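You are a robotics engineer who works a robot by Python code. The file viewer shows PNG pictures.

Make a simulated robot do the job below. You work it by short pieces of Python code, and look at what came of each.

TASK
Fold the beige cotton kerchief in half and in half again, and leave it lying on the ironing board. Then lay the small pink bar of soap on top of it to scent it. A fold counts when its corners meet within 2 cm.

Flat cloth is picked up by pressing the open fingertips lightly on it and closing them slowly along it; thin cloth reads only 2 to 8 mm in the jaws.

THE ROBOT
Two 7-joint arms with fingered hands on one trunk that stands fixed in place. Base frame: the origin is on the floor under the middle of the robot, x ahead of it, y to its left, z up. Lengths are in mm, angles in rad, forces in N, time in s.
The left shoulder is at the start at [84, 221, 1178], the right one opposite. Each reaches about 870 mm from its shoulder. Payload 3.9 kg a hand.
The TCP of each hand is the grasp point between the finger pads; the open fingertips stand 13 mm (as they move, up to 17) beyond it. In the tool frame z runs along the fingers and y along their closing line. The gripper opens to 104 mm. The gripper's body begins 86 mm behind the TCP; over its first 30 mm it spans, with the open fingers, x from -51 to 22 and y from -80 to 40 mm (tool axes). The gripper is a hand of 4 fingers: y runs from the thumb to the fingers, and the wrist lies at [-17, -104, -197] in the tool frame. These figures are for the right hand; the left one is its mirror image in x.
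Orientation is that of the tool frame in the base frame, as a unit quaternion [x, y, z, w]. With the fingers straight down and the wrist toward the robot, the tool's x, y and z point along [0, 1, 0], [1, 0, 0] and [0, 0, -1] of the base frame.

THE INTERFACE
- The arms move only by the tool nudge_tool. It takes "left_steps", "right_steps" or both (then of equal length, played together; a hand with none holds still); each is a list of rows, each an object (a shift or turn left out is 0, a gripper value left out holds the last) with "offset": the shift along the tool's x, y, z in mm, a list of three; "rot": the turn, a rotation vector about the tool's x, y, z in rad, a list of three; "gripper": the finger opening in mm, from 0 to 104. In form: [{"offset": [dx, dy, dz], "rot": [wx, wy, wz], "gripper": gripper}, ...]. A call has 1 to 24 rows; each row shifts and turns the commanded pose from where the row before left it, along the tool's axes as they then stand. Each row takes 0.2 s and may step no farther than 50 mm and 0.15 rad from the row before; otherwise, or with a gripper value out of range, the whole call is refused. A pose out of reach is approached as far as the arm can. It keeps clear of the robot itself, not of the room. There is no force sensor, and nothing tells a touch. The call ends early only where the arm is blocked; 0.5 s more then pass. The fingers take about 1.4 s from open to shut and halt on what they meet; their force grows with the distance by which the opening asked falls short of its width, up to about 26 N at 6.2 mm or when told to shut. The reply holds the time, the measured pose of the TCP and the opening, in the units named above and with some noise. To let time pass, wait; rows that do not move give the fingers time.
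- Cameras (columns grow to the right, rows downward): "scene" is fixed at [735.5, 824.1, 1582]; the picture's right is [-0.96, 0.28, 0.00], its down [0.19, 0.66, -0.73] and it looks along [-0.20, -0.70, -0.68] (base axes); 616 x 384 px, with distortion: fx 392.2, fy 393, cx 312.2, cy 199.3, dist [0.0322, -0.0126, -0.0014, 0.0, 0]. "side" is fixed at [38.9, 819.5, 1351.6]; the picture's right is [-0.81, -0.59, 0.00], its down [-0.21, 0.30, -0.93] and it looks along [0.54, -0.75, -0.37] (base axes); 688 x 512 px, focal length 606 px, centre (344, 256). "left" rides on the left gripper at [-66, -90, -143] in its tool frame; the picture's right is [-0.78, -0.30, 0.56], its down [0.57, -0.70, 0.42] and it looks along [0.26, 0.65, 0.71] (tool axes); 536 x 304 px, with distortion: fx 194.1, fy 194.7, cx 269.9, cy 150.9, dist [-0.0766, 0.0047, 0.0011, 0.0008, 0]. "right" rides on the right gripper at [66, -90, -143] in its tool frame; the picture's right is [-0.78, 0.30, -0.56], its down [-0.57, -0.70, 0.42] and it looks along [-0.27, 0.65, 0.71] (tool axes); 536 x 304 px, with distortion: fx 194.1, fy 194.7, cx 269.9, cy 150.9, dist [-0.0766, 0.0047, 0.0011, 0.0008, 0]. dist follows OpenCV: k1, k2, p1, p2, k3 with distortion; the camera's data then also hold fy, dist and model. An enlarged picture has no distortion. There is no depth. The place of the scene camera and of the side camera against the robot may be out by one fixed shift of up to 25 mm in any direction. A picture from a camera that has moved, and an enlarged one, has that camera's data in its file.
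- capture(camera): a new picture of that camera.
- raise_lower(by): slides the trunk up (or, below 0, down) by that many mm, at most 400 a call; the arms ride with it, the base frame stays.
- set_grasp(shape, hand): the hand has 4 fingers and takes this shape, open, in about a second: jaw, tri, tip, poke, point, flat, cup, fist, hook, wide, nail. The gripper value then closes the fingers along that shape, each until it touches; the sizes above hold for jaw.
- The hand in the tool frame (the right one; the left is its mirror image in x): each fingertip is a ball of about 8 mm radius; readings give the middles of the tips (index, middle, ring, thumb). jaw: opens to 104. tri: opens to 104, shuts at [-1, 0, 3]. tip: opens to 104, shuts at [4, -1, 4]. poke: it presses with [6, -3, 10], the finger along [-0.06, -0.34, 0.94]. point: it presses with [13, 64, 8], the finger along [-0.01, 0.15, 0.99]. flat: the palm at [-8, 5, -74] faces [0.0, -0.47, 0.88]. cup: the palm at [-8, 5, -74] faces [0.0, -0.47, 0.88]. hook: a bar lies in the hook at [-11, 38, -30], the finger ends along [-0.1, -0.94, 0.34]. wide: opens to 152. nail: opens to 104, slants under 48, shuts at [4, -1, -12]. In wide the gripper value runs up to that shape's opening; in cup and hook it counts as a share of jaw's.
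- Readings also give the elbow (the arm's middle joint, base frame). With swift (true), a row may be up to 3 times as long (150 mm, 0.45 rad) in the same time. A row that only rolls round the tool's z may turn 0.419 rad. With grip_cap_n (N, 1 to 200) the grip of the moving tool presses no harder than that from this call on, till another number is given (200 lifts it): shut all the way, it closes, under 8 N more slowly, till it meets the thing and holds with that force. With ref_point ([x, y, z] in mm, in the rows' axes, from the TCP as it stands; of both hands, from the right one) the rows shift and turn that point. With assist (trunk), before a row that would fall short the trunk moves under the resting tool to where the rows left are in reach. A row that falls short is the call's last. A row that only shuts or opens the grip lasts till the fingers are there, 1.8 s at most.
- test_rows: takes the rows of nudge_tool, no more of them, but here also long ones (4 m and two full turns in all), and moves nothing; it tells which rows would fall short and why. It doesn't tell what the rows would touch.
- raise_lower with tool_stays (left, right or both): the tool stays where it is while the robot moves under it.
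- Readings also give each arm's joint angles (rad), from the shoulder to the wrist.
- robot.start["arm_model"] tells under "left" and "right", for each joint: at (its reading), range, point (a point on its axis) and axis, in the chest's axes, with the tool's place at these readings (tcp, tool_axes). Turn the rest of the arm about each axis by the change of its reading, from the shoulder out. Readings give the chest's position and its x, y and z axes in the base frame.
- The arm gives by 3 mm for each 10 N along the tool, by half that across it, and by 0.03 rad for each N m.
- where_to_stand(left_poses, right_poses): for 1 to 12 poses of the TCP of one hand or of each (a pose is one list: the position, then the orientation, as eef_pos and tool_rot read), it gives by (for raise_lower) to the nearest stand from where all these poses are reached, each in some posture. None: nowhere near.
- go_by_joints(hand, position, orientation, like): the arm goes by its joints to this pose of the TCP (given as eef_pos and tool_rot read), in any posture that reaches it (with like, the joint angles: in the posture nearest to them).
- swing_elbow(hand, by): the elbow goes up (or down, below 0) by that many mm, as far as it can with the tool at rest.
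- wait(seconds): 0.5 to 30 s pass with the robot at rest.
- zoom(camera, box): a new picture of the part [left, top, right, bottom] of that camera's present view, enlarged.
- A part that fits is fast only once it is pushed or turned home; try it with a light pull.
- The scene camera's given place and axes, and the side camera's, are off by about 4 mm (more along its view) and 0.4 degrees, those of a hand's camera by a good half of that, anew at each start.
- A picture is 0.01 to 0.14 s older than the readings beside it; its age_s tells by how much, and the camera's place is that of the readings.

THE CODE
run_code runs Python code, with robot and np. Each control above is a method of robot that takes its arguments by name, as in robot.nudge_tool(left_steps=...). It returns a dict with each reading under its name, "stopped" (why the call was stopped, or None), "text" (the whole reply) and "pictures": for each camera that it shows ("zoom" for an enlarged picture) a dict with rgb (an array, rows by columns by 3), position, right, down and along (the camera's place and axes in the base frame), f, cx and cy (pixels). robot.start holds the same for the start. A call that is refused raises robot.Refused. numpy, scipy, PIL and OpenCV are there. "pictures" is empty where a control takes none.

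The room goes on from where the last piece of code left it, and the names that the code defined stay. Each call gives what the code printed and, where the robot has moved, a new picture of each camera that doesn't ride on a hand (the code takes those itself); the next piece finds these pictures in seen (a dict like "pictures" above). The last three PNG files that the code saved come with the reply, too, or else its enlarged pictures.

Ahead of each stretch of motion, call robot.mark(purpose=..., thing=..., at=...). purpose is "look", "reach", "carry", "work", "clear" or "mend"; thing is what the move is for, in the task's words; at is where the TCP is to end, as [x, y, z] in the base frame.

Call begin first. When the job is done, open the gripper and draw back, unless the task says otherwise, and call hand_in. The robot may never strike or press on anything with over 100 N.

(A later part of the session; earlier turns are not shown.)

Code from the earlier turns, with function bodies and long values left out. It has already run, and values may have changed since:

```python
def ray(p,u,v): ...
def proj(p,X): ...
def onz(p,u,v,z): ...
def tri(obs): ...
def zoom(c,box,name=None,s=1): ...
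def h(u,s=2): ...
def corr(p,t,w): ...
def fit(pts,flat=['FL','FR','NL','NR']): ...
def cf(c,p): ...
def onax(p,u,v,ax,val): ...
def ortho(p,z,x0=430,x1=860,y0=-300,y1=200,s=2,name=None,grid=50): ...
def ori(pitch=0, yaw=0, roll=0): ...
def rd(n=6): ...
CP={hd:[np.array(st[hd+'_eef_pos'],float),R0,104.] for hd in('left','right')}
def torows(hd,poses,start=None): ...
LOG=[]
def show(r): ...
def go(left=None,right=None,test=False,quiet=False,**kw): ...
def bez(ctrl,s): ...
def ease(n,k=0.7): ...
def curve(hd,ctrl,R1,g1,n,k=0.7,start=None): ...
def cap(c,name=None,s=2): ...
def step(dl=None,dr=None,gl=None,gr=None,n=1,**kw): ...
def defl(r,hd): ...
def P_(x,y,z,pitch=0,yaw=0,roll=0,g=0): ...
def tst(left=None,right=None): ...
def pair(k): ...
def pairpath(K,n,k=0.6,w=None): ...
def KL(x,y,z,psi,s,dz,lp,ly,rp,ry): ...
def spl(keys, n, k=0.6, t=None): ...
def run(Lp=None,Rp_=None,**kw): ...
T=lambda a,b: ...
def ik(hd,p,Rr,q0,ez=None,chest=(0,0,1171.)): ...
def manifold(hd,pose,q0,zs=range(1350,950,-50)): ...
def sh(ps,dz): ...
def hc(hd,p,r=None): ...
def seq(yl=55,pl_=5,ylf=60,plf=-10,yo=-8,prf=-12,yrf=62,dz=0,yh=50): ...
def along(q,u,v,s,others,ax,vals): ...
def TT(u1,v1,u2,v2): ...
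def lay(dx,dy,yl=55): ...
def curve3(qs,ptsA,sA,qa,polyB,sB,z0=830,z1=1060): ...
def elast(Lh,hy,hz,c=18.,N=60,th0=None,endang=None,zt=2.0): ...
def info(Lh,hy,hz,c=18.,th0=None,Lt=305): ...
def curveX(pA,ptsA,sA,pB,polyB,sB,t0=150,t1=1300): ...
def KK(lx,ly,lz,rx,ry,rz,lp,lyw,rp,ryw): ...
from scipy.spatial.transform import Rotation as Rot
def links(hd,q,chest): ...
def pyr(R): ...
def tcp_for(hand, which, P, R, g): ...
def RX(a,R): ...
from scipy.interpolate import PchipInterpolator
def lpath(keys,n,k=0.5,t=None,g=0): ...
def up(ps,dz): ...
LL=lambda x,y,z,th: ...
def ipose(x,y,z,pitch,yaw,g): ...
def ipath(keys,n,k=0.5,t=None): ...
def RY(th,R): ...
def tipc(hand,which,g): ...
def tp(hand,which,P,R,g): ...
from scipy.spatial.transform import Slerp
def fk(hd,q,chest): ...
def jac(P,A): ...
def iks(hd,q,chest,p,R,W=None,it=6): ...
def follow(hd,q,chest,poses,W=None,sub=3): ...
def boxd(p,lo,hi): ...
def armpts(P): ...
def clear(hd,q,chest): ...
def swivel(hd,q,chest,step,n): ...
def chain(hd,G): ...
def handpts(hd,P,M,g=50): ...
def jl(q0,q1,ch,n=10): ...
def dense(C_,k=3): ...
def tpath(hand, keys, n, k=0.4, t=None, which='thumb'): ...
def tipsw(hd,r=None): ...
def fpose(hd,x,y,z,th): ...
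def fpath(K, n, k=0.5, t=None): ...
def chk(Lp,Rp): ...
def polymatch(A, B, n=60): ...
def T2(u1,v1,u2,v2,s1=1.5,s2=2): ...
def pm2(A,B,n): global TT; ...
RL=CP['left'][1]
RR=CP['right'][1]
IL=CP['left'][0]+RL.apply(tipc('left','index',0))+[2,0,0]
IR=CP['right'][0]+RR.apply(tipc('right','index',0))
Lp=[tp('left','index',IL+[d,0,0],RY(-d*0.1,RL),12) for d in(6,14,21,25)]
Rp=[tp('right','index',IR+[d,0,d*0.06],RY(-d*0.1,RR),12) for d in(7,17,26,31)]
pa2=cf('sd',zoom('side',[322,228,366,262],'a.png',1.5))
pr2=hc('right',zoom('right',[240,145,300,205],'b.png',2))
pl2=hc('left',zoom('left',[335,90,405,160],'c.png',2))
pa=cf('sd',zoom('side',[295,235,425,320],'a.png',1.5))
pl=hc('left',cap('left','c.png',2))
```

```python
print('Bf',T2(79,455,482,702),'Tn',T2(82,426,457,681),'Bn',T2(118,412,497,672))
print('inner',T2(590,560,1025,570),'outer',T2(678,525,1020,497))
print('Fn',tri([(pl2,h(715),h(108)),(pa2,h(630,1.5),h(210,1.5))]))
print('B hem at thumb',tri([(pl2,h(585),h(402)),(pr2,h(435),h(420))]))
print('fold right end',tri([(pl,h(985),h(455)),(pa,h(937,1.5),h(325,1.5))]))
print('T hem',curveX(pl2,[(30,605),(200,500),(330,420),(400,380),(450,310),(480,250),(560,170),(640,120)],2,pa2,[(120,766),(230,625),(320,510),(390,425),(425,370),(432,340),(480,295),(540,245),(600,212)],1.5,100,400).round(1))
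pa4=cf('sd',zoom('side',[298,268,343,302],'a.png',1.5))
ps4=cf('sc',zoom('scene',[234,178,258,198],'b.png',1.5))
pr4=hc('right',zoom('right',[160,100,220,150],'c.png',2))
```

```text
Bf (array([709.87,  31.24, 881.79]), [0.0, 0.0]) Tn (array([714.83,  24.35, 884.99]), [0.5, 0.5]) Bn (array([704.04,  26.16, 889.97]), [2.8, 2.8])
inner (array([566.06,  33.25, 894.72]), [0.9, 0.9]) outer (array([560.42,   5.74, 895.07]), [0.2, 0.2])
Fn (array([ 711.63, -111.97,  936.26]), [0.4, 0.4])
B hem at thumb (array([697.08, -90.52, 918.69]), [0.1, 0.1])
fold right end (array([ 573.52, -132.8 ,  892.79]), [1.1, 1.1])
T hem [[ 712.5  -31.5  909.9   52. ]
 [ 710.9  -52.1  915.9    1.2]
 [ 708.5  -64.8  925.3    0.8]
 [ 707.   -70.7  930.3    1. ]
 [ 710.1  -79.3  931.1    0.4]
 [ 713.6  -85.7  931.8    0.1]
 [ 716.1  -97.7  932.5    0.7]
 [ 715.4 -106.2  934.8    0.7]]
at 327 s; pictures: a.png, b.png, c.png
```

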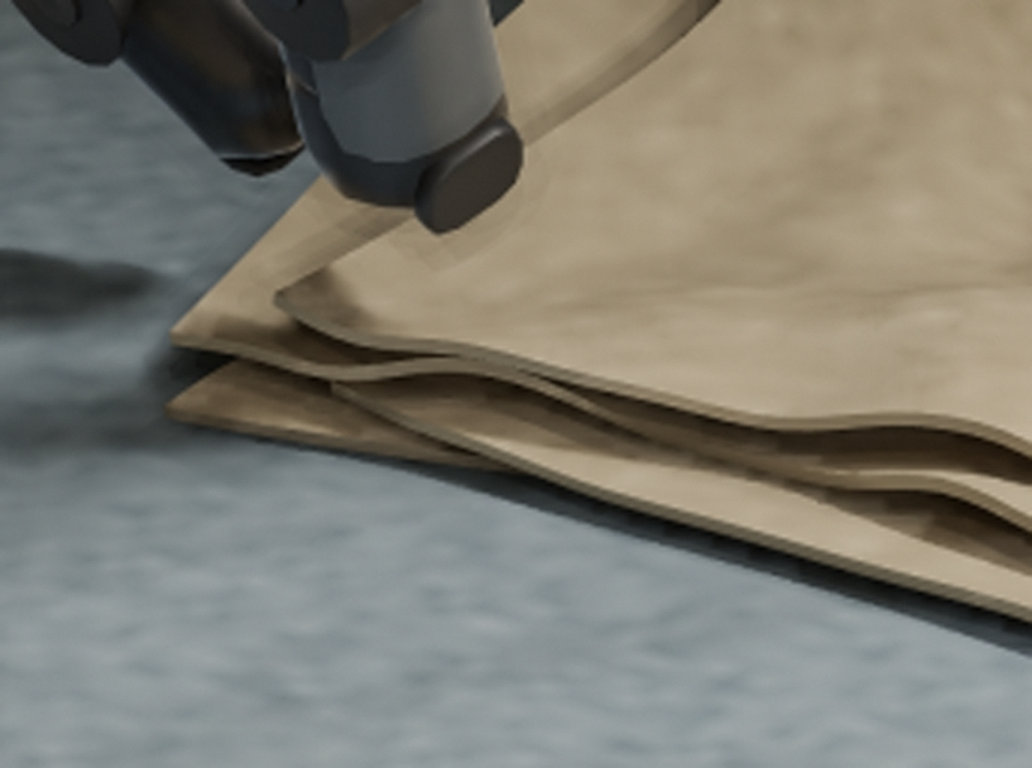

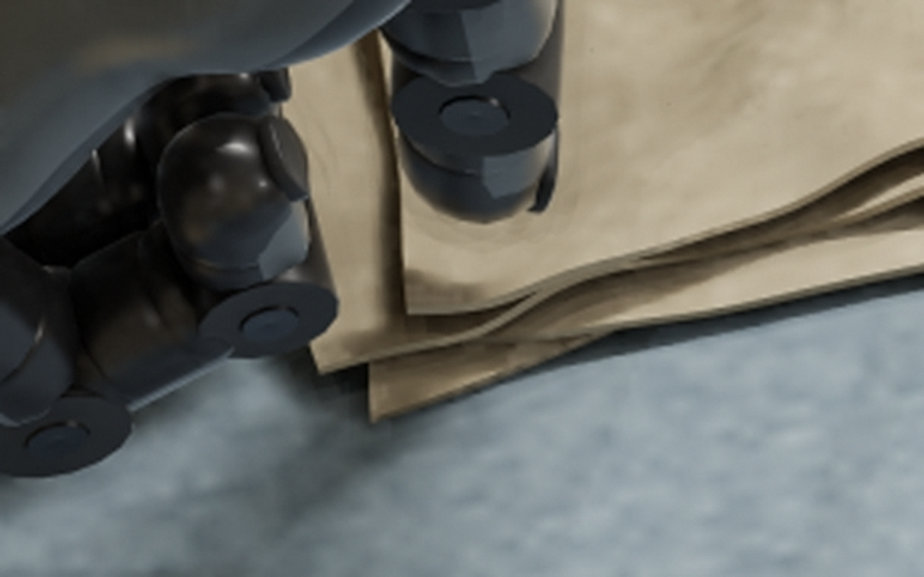

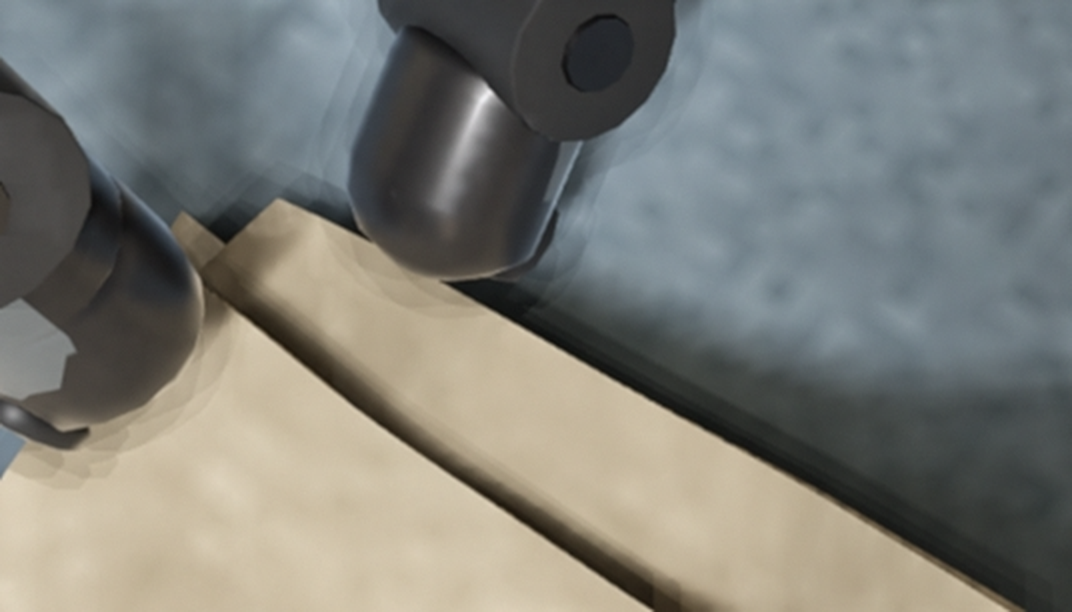

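```python
def T4(u1,v1,u2,v2): return tri([(pa4,h(u1,1.5),h(v1,1.5)),(ps4,h(u2,1.5),h(v2,1.5))])
Cn={'Bf':T4(166,410,370,421),'Tn':T4(172,336,319,373),'Bn':T4(274,298,408,314)}
for k_,v in Cn.items(): print(k_,v)
for x in(693,696,699): print('Tf',onax(pa4,h(332,1.5),h(386,1.5),0,x))
print('Tf old proj',(proj(pa4,[697.3,24.2,890])+.5)*1.5)
print('Tn R',tri([(pa4,h(172,1.5),h(336,1.5)),(pr4,h(279),h(199))]))
r=robot.capture(camera='side');print(r['right_fingertips'],r['right_finger_gap']) if 'right_fingertips' in r else print(r.keys())
```

```text
Bf (array([709.74,  31.69, 882.03]), [0.6, 0.6])
Tn (array([714.15,  25.48, 885.19]), [0.7, 0.7])
Bn (array([703.32,  25.34, 891.31]), [0.7, 0.7])
Tf [693.    30.09 888.52]
Tf [696.    26.4  886.38]
Tf [699.    22.72 884.24]
Tf old proj [[335.53 333.68]]
Tn R (array([715.08,  24.18, 885.25]), [0.3, 0.3])
dict_keys(['stopped', 'text', 'taken', 'pictures'])
at 327 s; pictures: none, as the robot has not moved
```

```python
Rp=[tp('right','index',IR+[d,0,z],RY(-max(d,0)*0.1,RR),12) for d,z in((27,2),(18,2),(8,2),(0,2),(-3,2))]
chk(None,Rp)
robot.mark(purpose='mend',thing='beige cotton kerchief',at=[float(x) for x in Rp[-1][0]])
r=run(None,Rp)
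print(tipsw('right'))
pa=cf('sd',zoom('side',[295,235,425,320],'a.png',1.5))
pl2=hc('left',zoom('left',[335,90,445,190],'b.png',2))
pa4=cf('sd',zoom('side',[298,268,343,302],'c.png',1.5))
```

```text
right {'cup': 215, 'cab': 210, 'brd': 196, 'cam': 207} lim 0.69 E [331.0, -320.0, 1121.0] [ 0.96  0.58 -0.85  1.3   1.02 -1.32  0.76]
left p [708.8  17.  906.3] err [-2.17 -0.27  1.4 ] rot err mrad [-2.91  6.61 -5.07] gap 13.7 elbow [374.1, 256.6, 1201.3]
   tips [[-8.7, 13.1, 3.9], [11.5, -3.4, -45.7], [30.3, -7.6, -54.6], [-1.3, -15.3, 2.8]] tipz [901.73 943.96 946.74 909.03] j [1.37, 0.48, -1.47, 0.93, 1.69, -0.85, 0.67]
right p [ 665.4 -100.3  914. ] err [-0.37  1.04 -1.22] rot err mrad [ 1.8  -1.3   1.68] gap 14.3 elbow [330.2, -323.0, 1123.1]
   tips [[7.7, 8.5, 2.1], [-11.1, -2.3, -58.4], [-30.0, -5.2, -63.3], [0.9, -7.1, 1.0]] tipz [910.31 966.23 968.46 915.85] j [0.97, 0.59, -0.87, 1.3, 1.04, -1.31, 0.77]
t 327.8 stopped None chest [1.7, 0.6, 1234.6]
[[ 672.48  -91.81  910.31]
 [ 685.11 -120.84  966.23]
 [ 684.29 -140.44  968.46]
 [ 658.44  -99.73  915.85]]
at 328 s; pictures: scene, side, a.png, b.png, c.png
```

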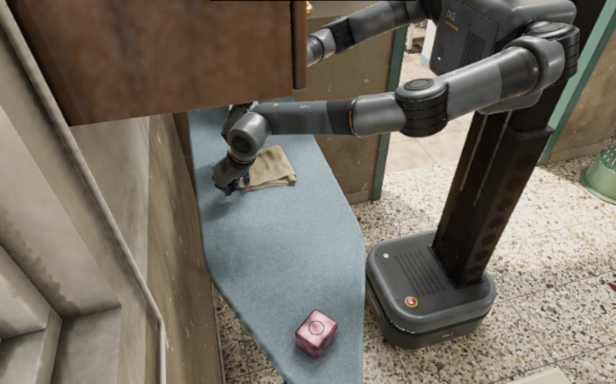

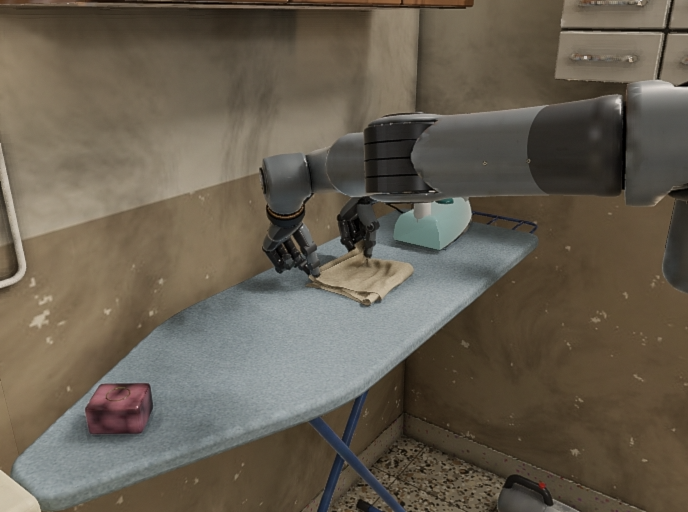

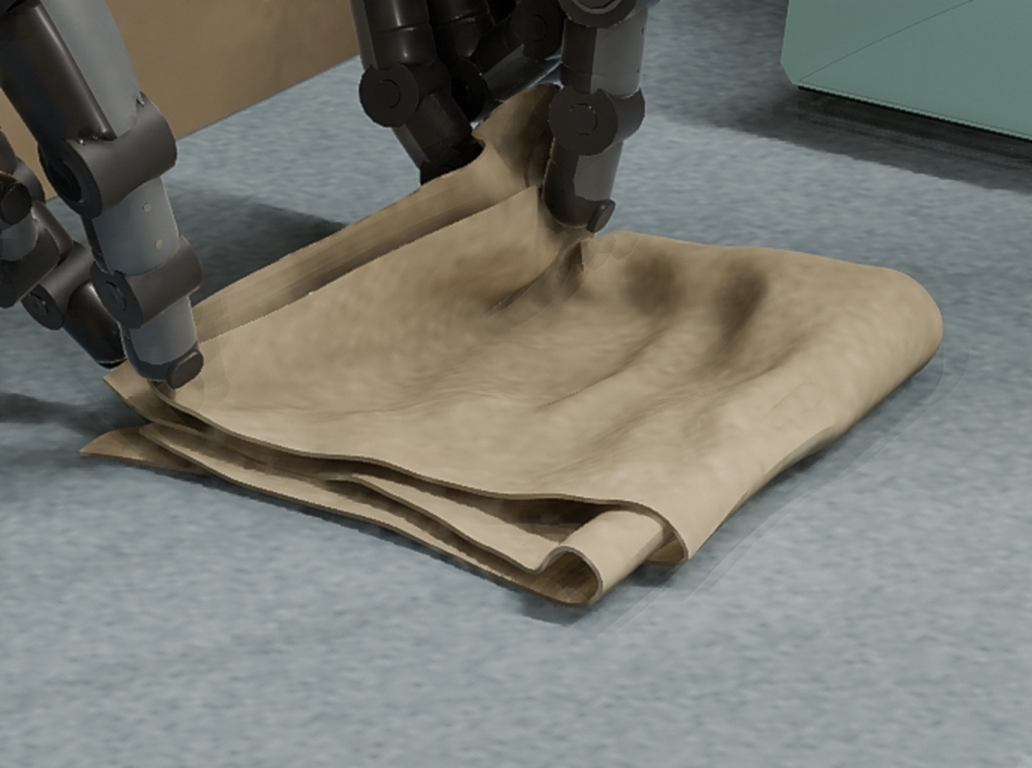

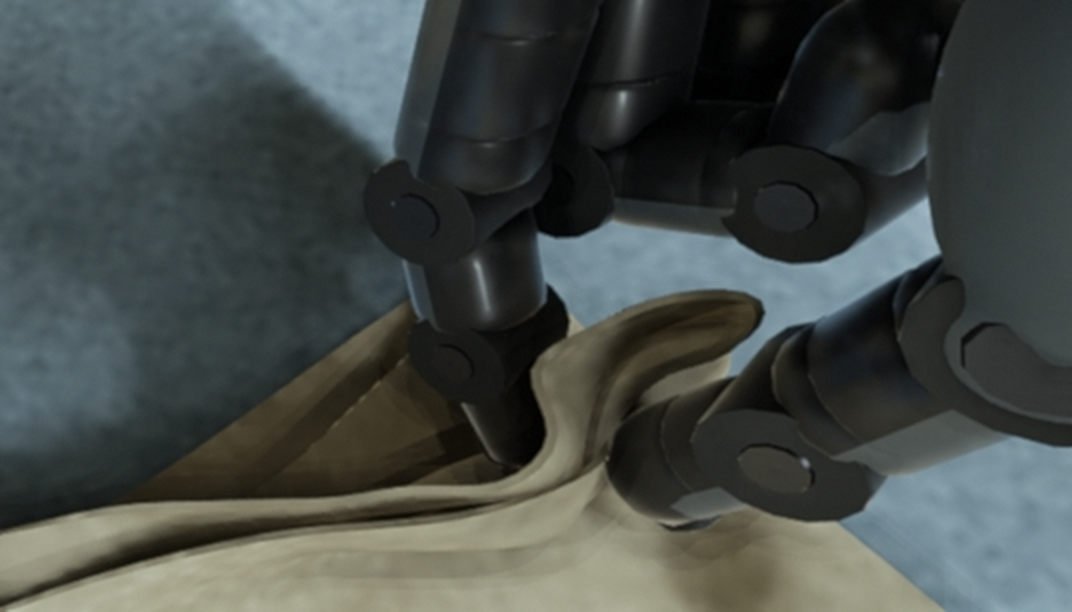

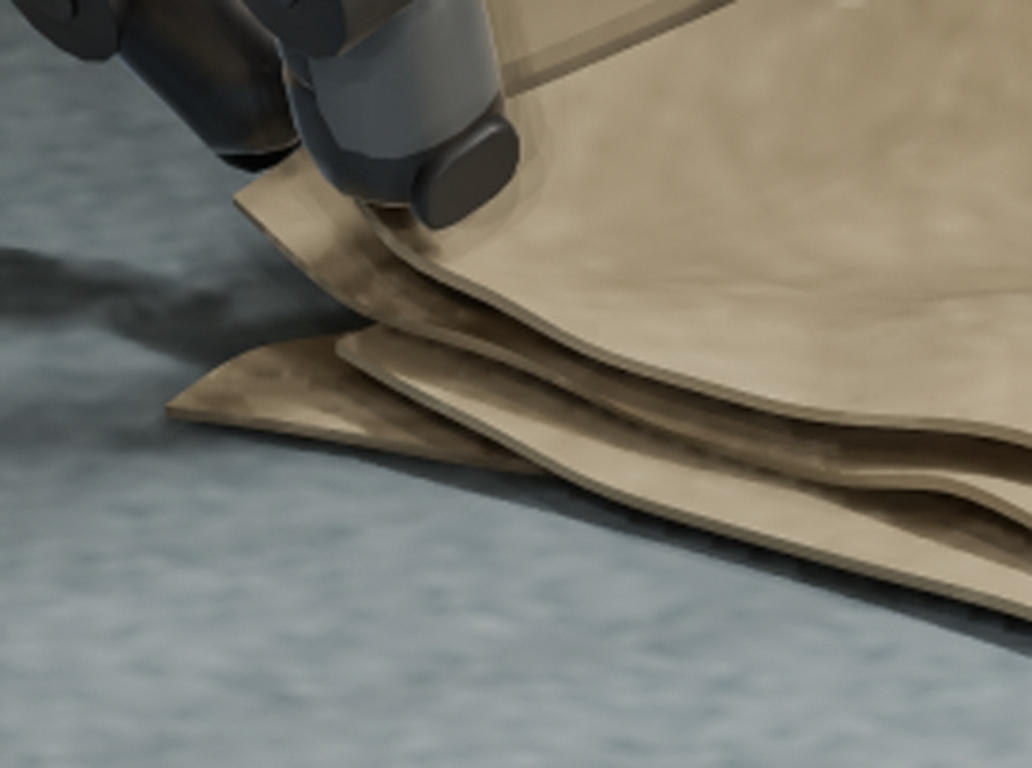

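```python
pl=hc('left',cap('left'))
pa2=cf('sd',zoom('side',[345,235,420,292],'a.png',1.5))
pr2=hc('right',zoom('right',[200,130,320,304],'b.png',2))
pl3=hc('left',zoom('left',[370,125,510,260],'c.png',2))
print('Fn',tri([(pl2,h(760),h(310)),(pa,h(552,1.5),h(86,1.5))]))
print('Ff~',[np.round(onz(pl2,h(u),h(v),z)).tolist() for u,v,z in[(408,300,883),(300,378,883),(180,462,883),(583,328,895)]])
```

```text
Fn (array([ 669.23, -105.7 ,  941.85]), [0.5, 0.5])
Ff~ [[703.0, -107.0, 883.0], [702.0, -81.0, 883.0], [701.0, -53.0, 883.0], [681.0, -120.0, 895.0]]
at 328 s; pictures: a.png, b.png, c.png
```

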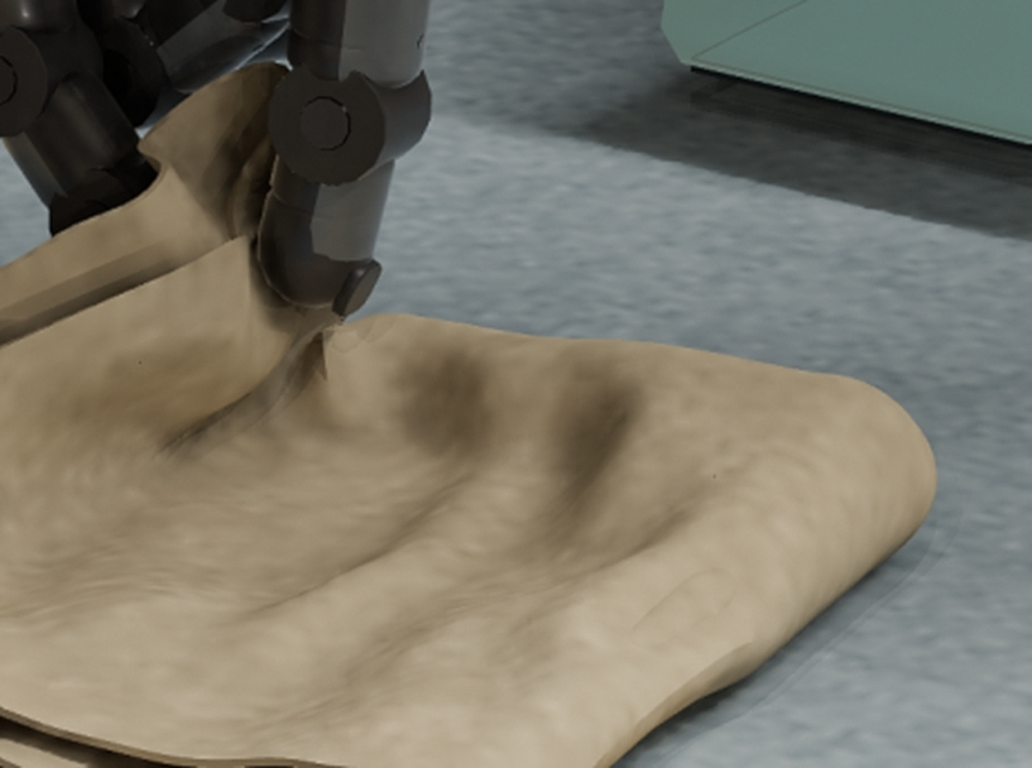

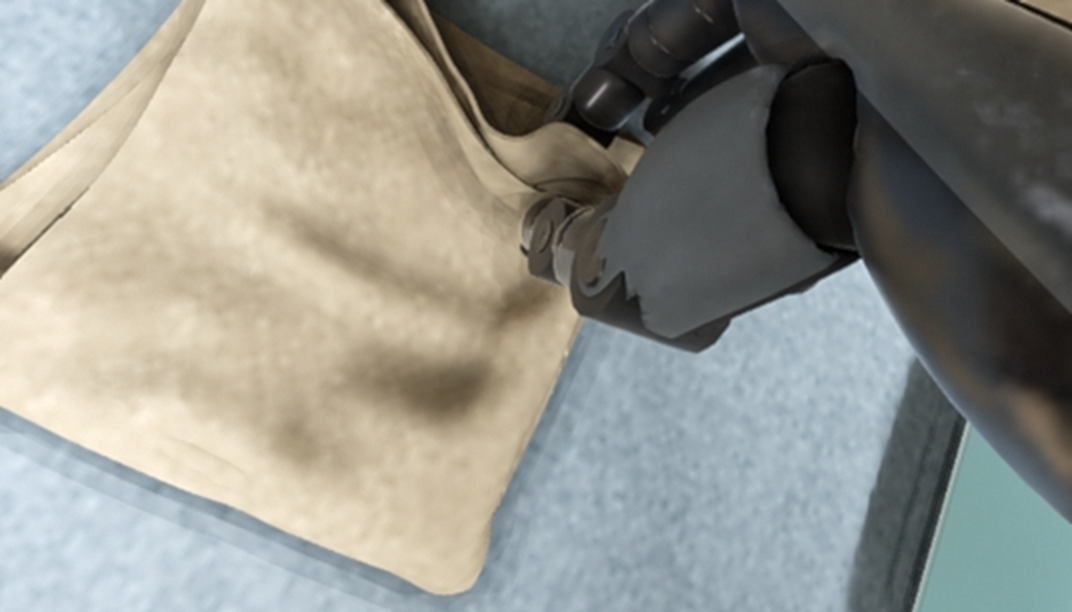

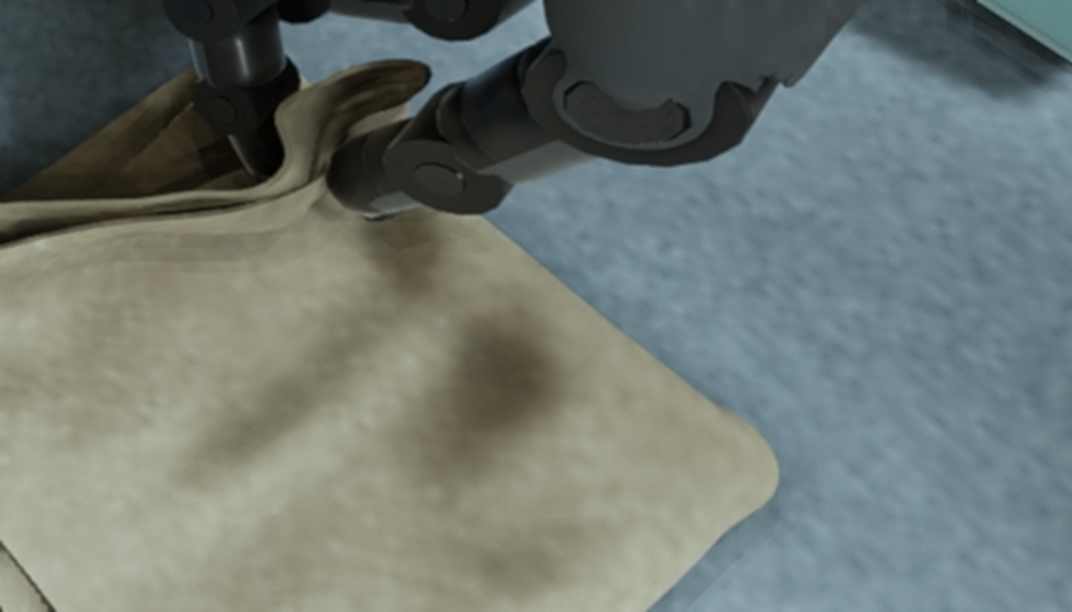

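```python
Rp=[tp('right','index',IR+[d,0,z],RY(th,RR),g) for d,z,th,g in((0,2,0,20),(7,2,-1,29),(16,2,-2,38),(26,2,-3,47),(36,3,-4,54),(44,5,-5,58),(48,9,-6,58))]
print([np.round(p[0]+p[1].apply(tipc('right','thumb',p[2]))).tolist() for p in Rp])
chk(None,Rp)
robot.mark(purpose='clear',thing='beige cotton kerchief',at=[float(x) for x in Rp[-1][0]])
r=run(None,Rp)
print(tipsw('right'))
pa=cf('sd',zoom('side',[295,235,425,320],'a.png',1.5))
pl2=hc('left',zoom('left',[290,100,430,220],'b.png',2))
pa4=cf('sd',zoom('side',[298,268,343,302],'c.png',1.5))
```

```text
[[647.0, -103.0, 921.0], [645.0, -104.0, 923.0], [645.0, -105.0, 925.0], [647.0, -107.0, 927.0], [650.0, -107.0, 929.0], [654.0, -108.0, 931.0], [657.0, -108.0, 934.0]]
right {'cup': 209, 'cab': 202, 'brd': 198, 'cam': 211} lim 0.69 E [335.0, -321.0, 1128.0] [ 0.99  0.6  -0.87  1.28  0.98 -1.23  0.76]
left p [708.8  16.9 906.1] err [-2.17 -0.37  1.2 ] rot err mrad [-2.91  6.61 -5.07] gap 13.7 elbow [374.1, 256.6, 1201.3]
   tips [[-8.7, 13.1, 3.9], [11.5, -3.4, -45.7], [30.3, -7.6, -54.6], [-1.3, -15.3, 2.8]] tipz [901.53 943.76 946.54 908.83] j [1.37, 0.48, -1.47, 0.93, 1.69, -0.85, 0.67]
right p [ 692.9 -105.7  924.5] err [-1.13  0.3  -2.23] rot err mrad [-0.22  0.92  4.67] gap 55.5 elbow [331.9, -323.7, 1125.9]
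   tips [[9.7, 34.6, 4.0], [-10.8, -2.8, -45.9], [-29.9, -7.5, -54.4], [0.1, -36.6, 2.7]] tipz [913.01 966.86 972.89 931.87] j [0.99, 0.59, -0.87, 1.27, 0.98, -1.23, 0.75]
t 329.7 stopped None chest [1.7, 0.7, 1234.6]
[[ 724.79  -93.11  913.01]
 [ 703.25 -123.85  966.86]
 [ 701.54 -144.34  972.89]
 [ 657.01 -107.71  931.87]]
at 330 s; pictures: scene, side, a.png, b.png, c.png
```

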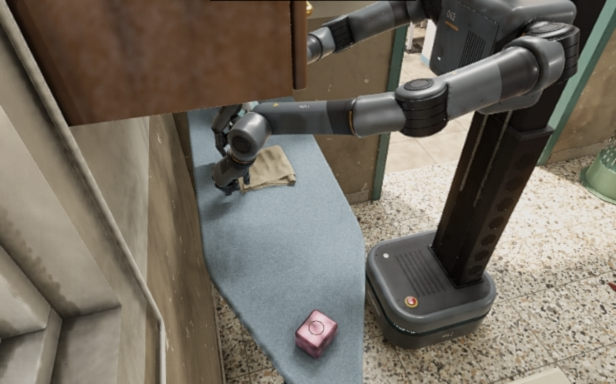

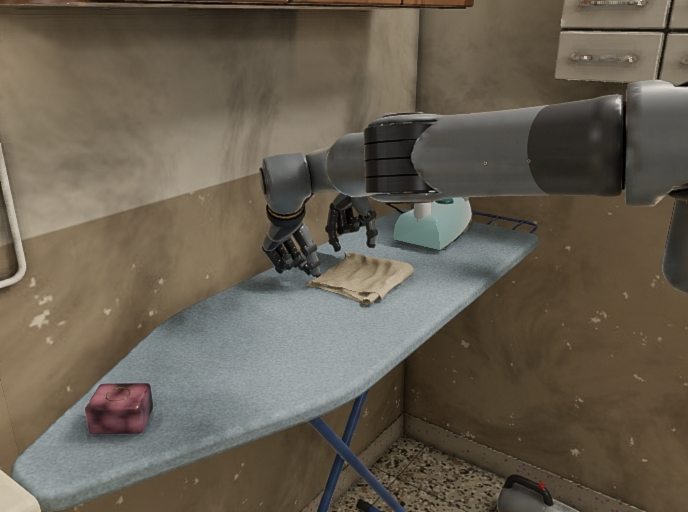

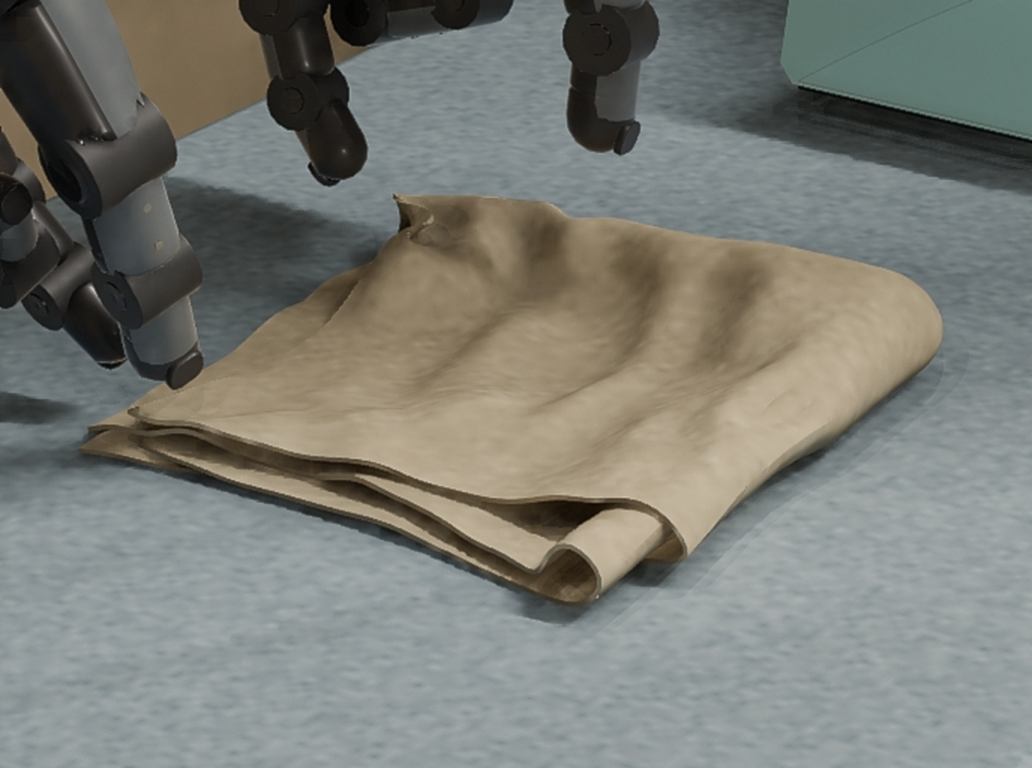

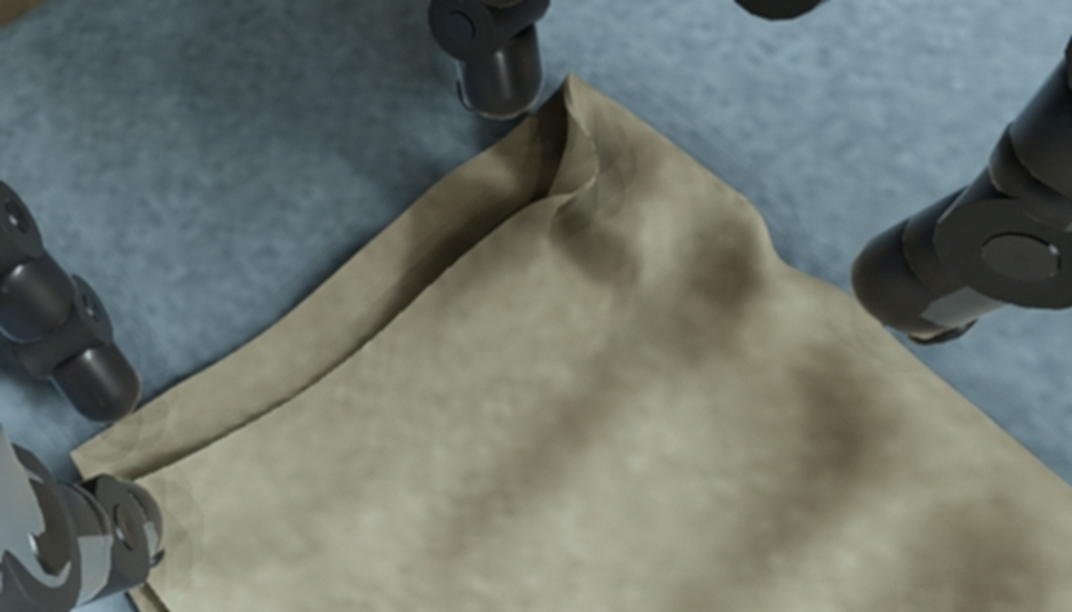

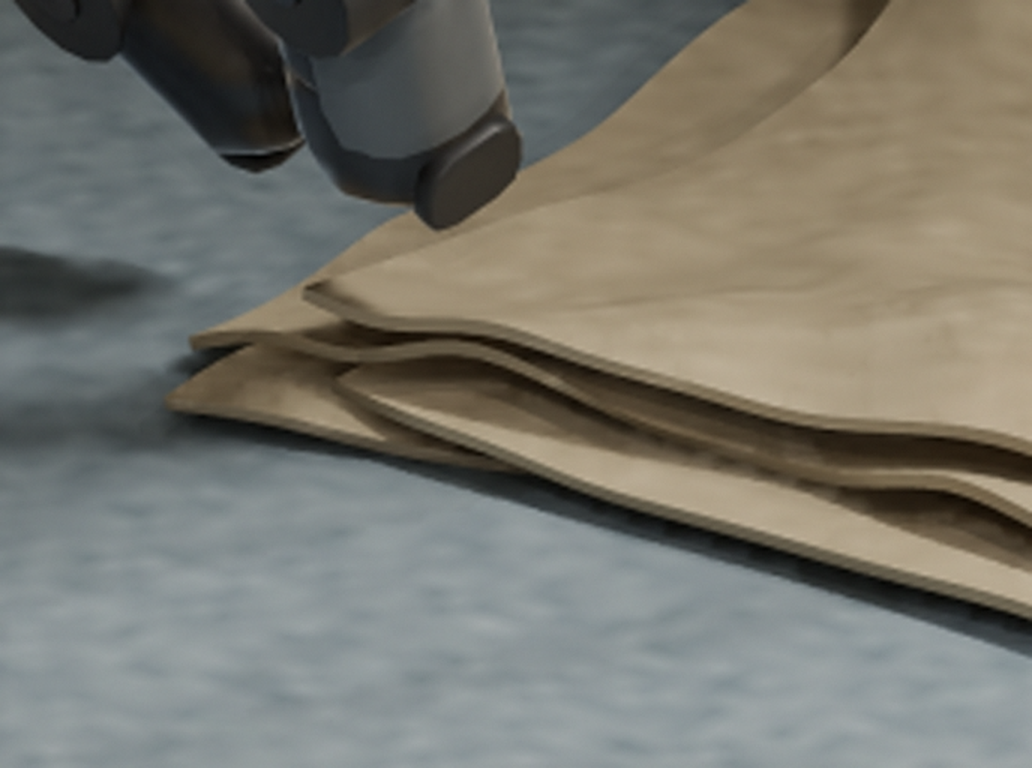

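```python
print('Fn',tri([(pl2,h(570),h(73)),(pa,h(395,1.5),h(195,1.5))]))
ps4=cf('sc',zoom('scene',[234,178,258,198],'a.png',1.5))
pr4=hc('right',zoom('right',[150,110,320,260],'b.png',2))
pa2=cf('sd',zoom('side',[330,243,375,277],'c.png',1.5))
```

```text
Fn (array([ 724.87, -116.65,  896.84]), [0.3, 0.3])
at 330 s; pictures: a.png, b.png, c.png
```

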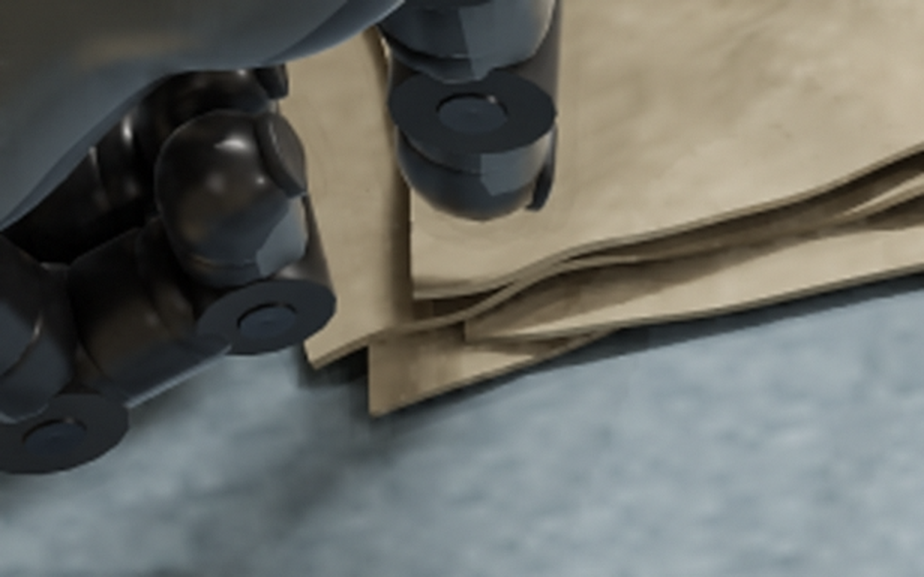

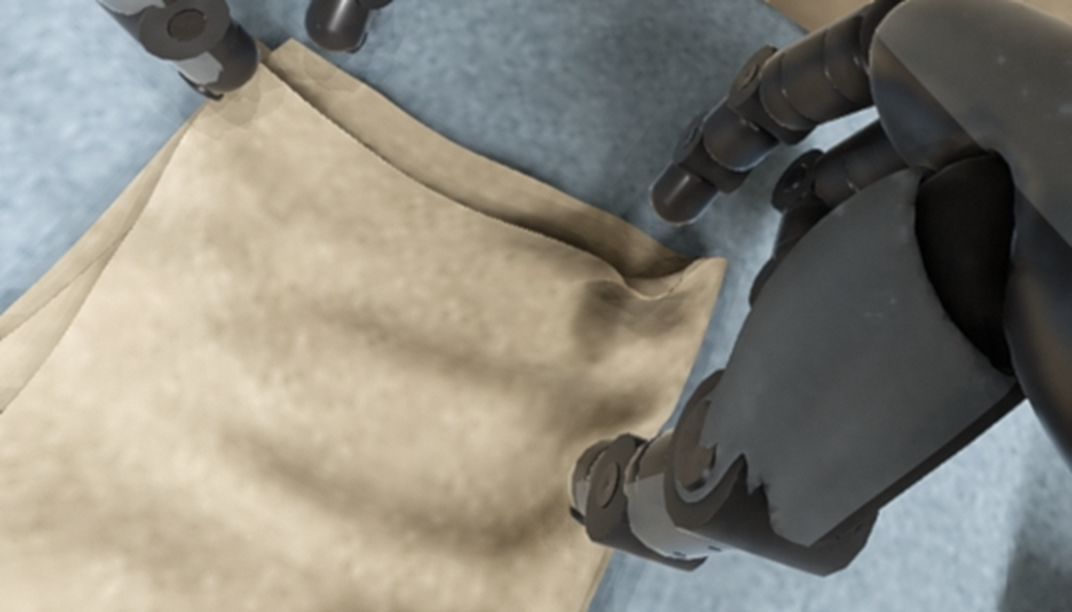

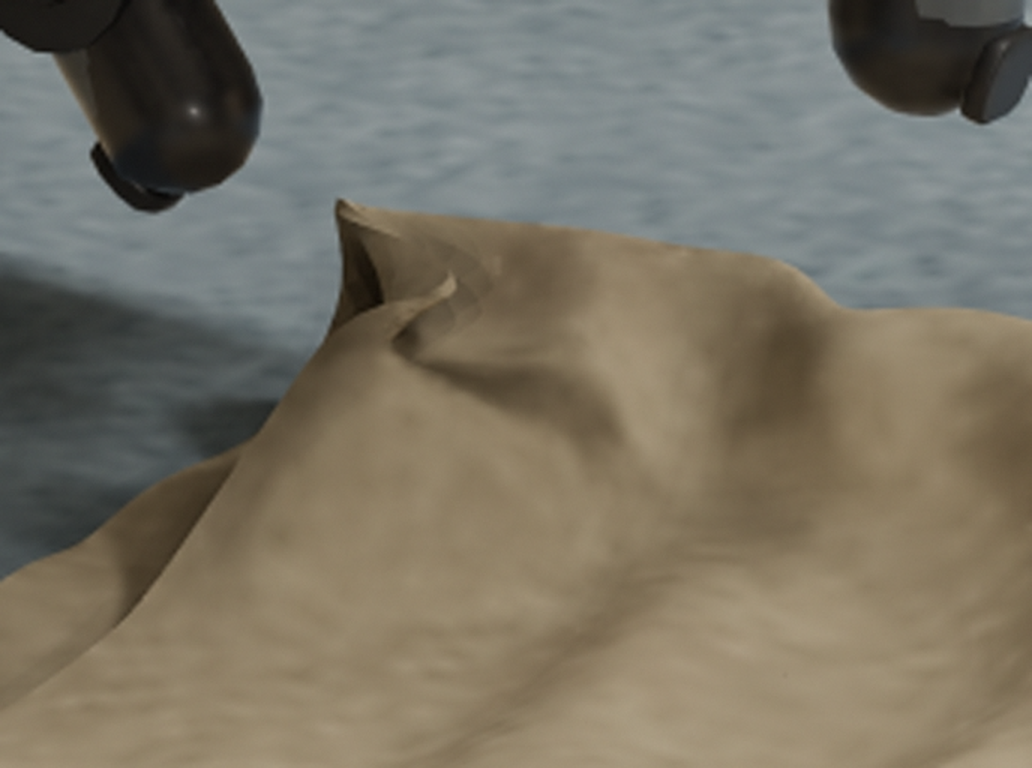

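```python
def pairs(Cn):
    ks=list(Cn)
    for k_ in ks: print(k_,np.round(Cn[k_][0],1),Cn[k_][1])
    print({a+'-'+b:round(float(np.linalg.norm(Cn[a][0]-Cn[b][0])),1) for i,a in enumerate(ks) for b in ks[i+1:]})
pairs({'Bf':T4(167,403,370,415),'Tf':T4(335,381,465,341),'Tn':T4(191,342,311,368),'Bn':T4(303,291,413,297)})
print('T hem',[np.round(onz(pr4,h(u),h(v),885)).tolist() for u,v in[(293,38),(400,108),(480,158),(560,190),(620,218),(690,258)]])
print('B hem',curveX(pr4,[(300,100),(400,165),(480,215),(560,243),(610,265),(640,296),(680,283),(700,262)],2,pl2,[(140,478),(220,435),(300,392),(380,332),(460,260),(520,212),(570,195),(596,172),(590,135),(570,100),(570,73)],2,120,400).round(1))
ps=cf('sc',zoom('scene',[205,125,305,200],'a.png',2))
pl=hc('left',zoom('left',[260,100,536,304],'b.png',2))
pr=hc('right',zoom('right',[60,100,330,304],'c.png',2))
```

```text
Bf [709.6  31.6 882.7] [0.5, 0.5]
Tf [697.5  24.8 885.2] [0.7, 0.7]
Tn [714.8  22.3 883.3] [0.7, 0.7]
Bn [702.3  22.7 891.3] [0.7, 0.7]
{'Bf-Tf': 14.2, 'Bf-Tn': 10.7, 'Bf-Bn': 14.3, 'Tf-Tn': 17.6, 'Tf-Bn': 8.0, 'Tn-Bn': 14.8}
T hem [[715.0, 21.0, 885.0], [714.0, -14.0, 885.0], [715.0, -41.0, 885.0], [719.0, -65.0, 885.0], [722.0, -85.0, 885.0], [723.0, -109.0, 885.0]]
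B hem [[ 703.    10.4  877.5    5. ]
 [ 699.8  -24.8  887.5    0.3]
 [ 702.3  -49.6  877.7    0.3]
 [ 704.6  -73.3  889.5    0.5]
 [ 702.4  -87.3  904.7    0.1]
 [ 703.1 -100.2  892.4    0.1]
 [ 709.5 -106.7  901.8    0.2]
 [ 717.8 -108.9  901.9    0.5]]
at 330 s; pictures: a.png, b.png, c.png
```

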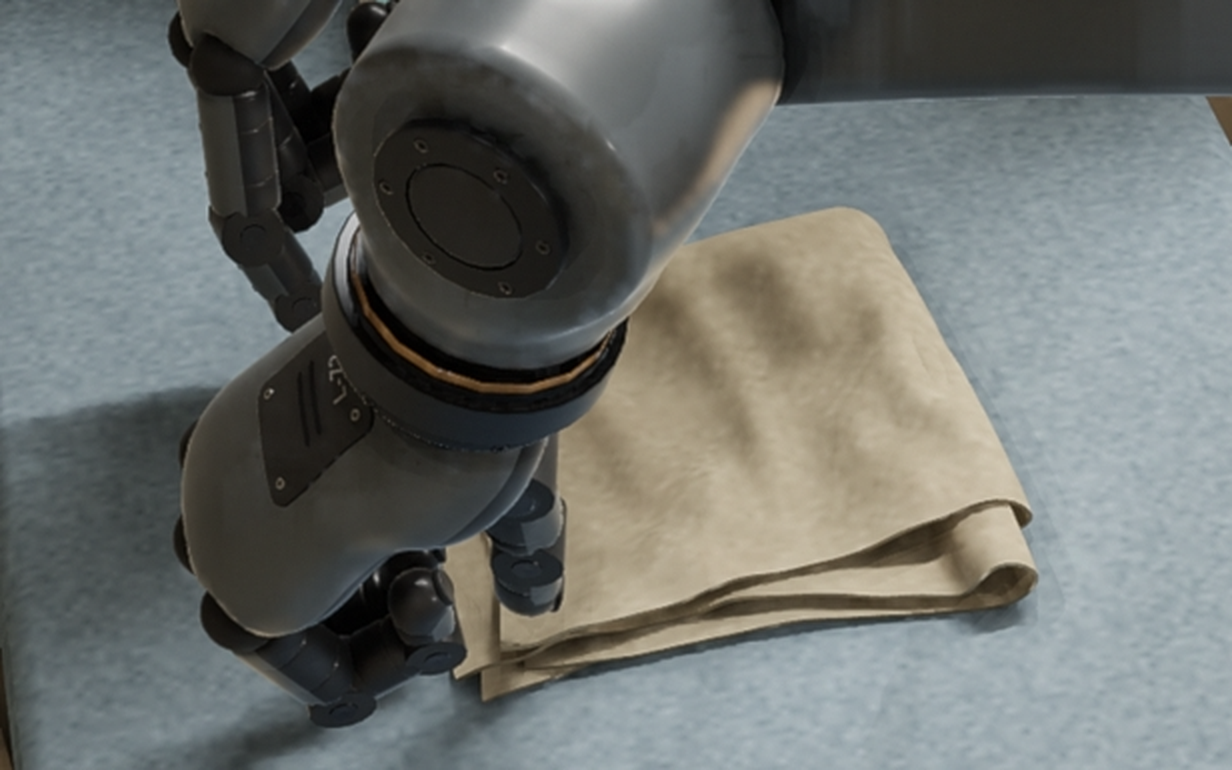

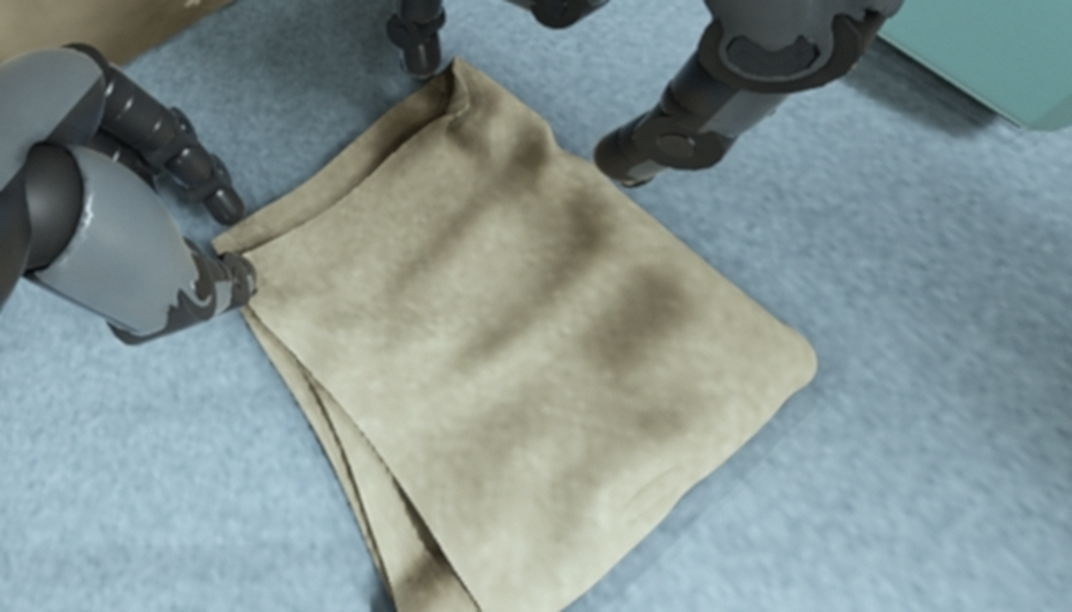

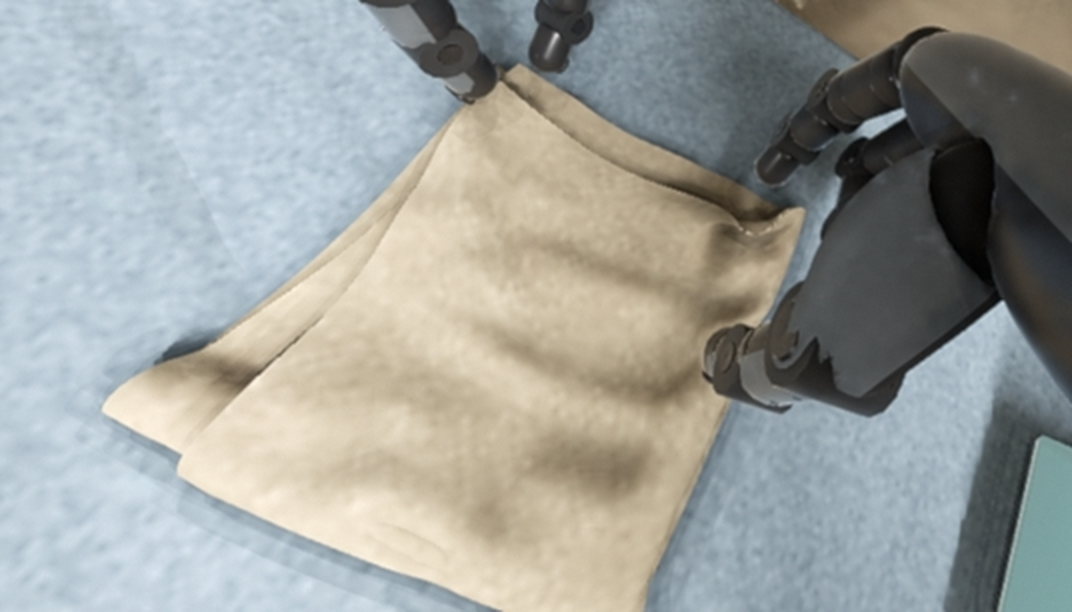

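```python
def ipath2(hand,keys,n,k=0.5,t=None):
    # keys: (index tip position, Rotation, gap)
    P=np.array([np.r_[x[0],x[2]] for x in keys],float)
    if t is None: t=np.r_[0,np.cumsum(np.linalg.norm(np.diff(P[:,:3],axis=0),axis=1)+1e-3)]
    t=np.array(t,float);t/=t[-1];f=PchipInterpolator(t,P);S_=Slerp(t,Rot.concatenate([x[1] for x in keys]));out=[];gl=P[0,3];g1=P[-1,3]
    for e in np.minimum(ease(n,k),1):
        v=f(e);p=tp(hand,'index',v[:3],S_(e),v[3]);g=v[3]
        if e>1-1e-9: g=g1
        elif abs(g-gl)<3.2 or 1e-6<abs(g1-g)<3.2: g=gl
        gl=g;out.append((p[0],p[1],float(g)))
    return out
def inow(hd): return CP[hd][0]+CP[hd][1].apply(tipc(hd,'index',CP[hd][2]))
R1=CP['right'][1];RD=ori(-4,10);mid=lambda a,b,s: Rot.from_rotvec((b*a.inv()).as_rotvec()*s)*a
Rp=ipath2('right',[(inow('right'),R1,58),((718,-98,936),mid(R1,RD,.2),66),((660,-108,944),mid(R1,RD,.7),90),((610,-110,930),RD,100),((602,-110,901),RD,100)],13,0.6,t=[0,1,2.3,3.5,5])
L1=CP['left'][1]
Lp=ipath2('left',[(inow('left'),L1,12),((716,10,905),L1,12),((697,11.5,906),L1,12),((692.7,11.6,894.5),L1,12)],13,0.6,t=[0,1,2.5,4.5])
chk(Lp,Rp)
robot.mark(purpose='mend',thing='beige cotton kerchief',at=[float(x) for x in Rp[-1][0]])
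r=run(Lp,Rp)
print(tipsw('left'),tipsw('right'))
pa=cf('sd',zoom('side',[295,235,425,320],'a.png',1.5))
pl=hc('left',zoom('left',[260,100,536,304],'b.png',2))
pa4=cf('sd',zoom('side',[298,268,343,302],'c.png',1.5))
```

```text
left {'cup': 654, 'cab': 197, 'brd': 171, 'cam': 196} lim 0.89 E [370.0, 293.0, 1212.0] [ 1.36  0.61 -1.54  1.19  1.6  -0.78  0.84]
right {'cup': 140, 'cab': 180, 'brd': 185, 'cam': 177} lim 0.42 E [233.0, -428.0, 1099.0] [ 0.59  0.95 -0.92  2.08  0.55 -1.23  1.  ]
left p [681.9  20.1 901.4] err [-0.17  0.25  1.35] rot err mrad [-2.91  6.61 -5.07] gap 13.7 elbow [366.7, 292.9, 1210.6]
   tips [[-8.7, 13.1, 3.9], [11.5, -3.4, -45.7], [30.3, -7.6, -54.6], [-1.3, -15.3, 2.8]] tipz [896.83 939.06 941.84 904.13] j [1.35, 0.6, -1.52, 1.18, 1.6, -0.79, 0.83]
right p [ 548.9 -131.5  907.3] err [ 0.64 -0.35 -1.47] rot err mrad [-1.41  5.31  1.17] gap 95.3 elbow [233.4, -426.5, 1096.4]
   tips [[11.7, 56.5, 2.3], [-10.8, -2.8, -45.9], [-29.9, -7.5, -54.4], [0.2, -58.6, 2.0]] tipz [900.75 953.29 962.12 909.71] j [0.59, 0.94, -0.92, 2.06, 0.56, -1.24, 0.99]
t 332.8 stopped None chest [-0.4, -0.3, 1234.6]
[[692.33   8.58 896.83]
 [695.28  45.3  939.06]
 [695.46  66.33 941.84]
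 [666.54  20.58 904.13]] [[ 602.16 -110.17  900.75]
 [ 551.43 -142.    953.29]
 [ 550.79 -161.51  962.12]
 [ 491.18 -141.54  909.71]]
at 333 s; pictures: scene, side, a.png, b.png, c.png
```

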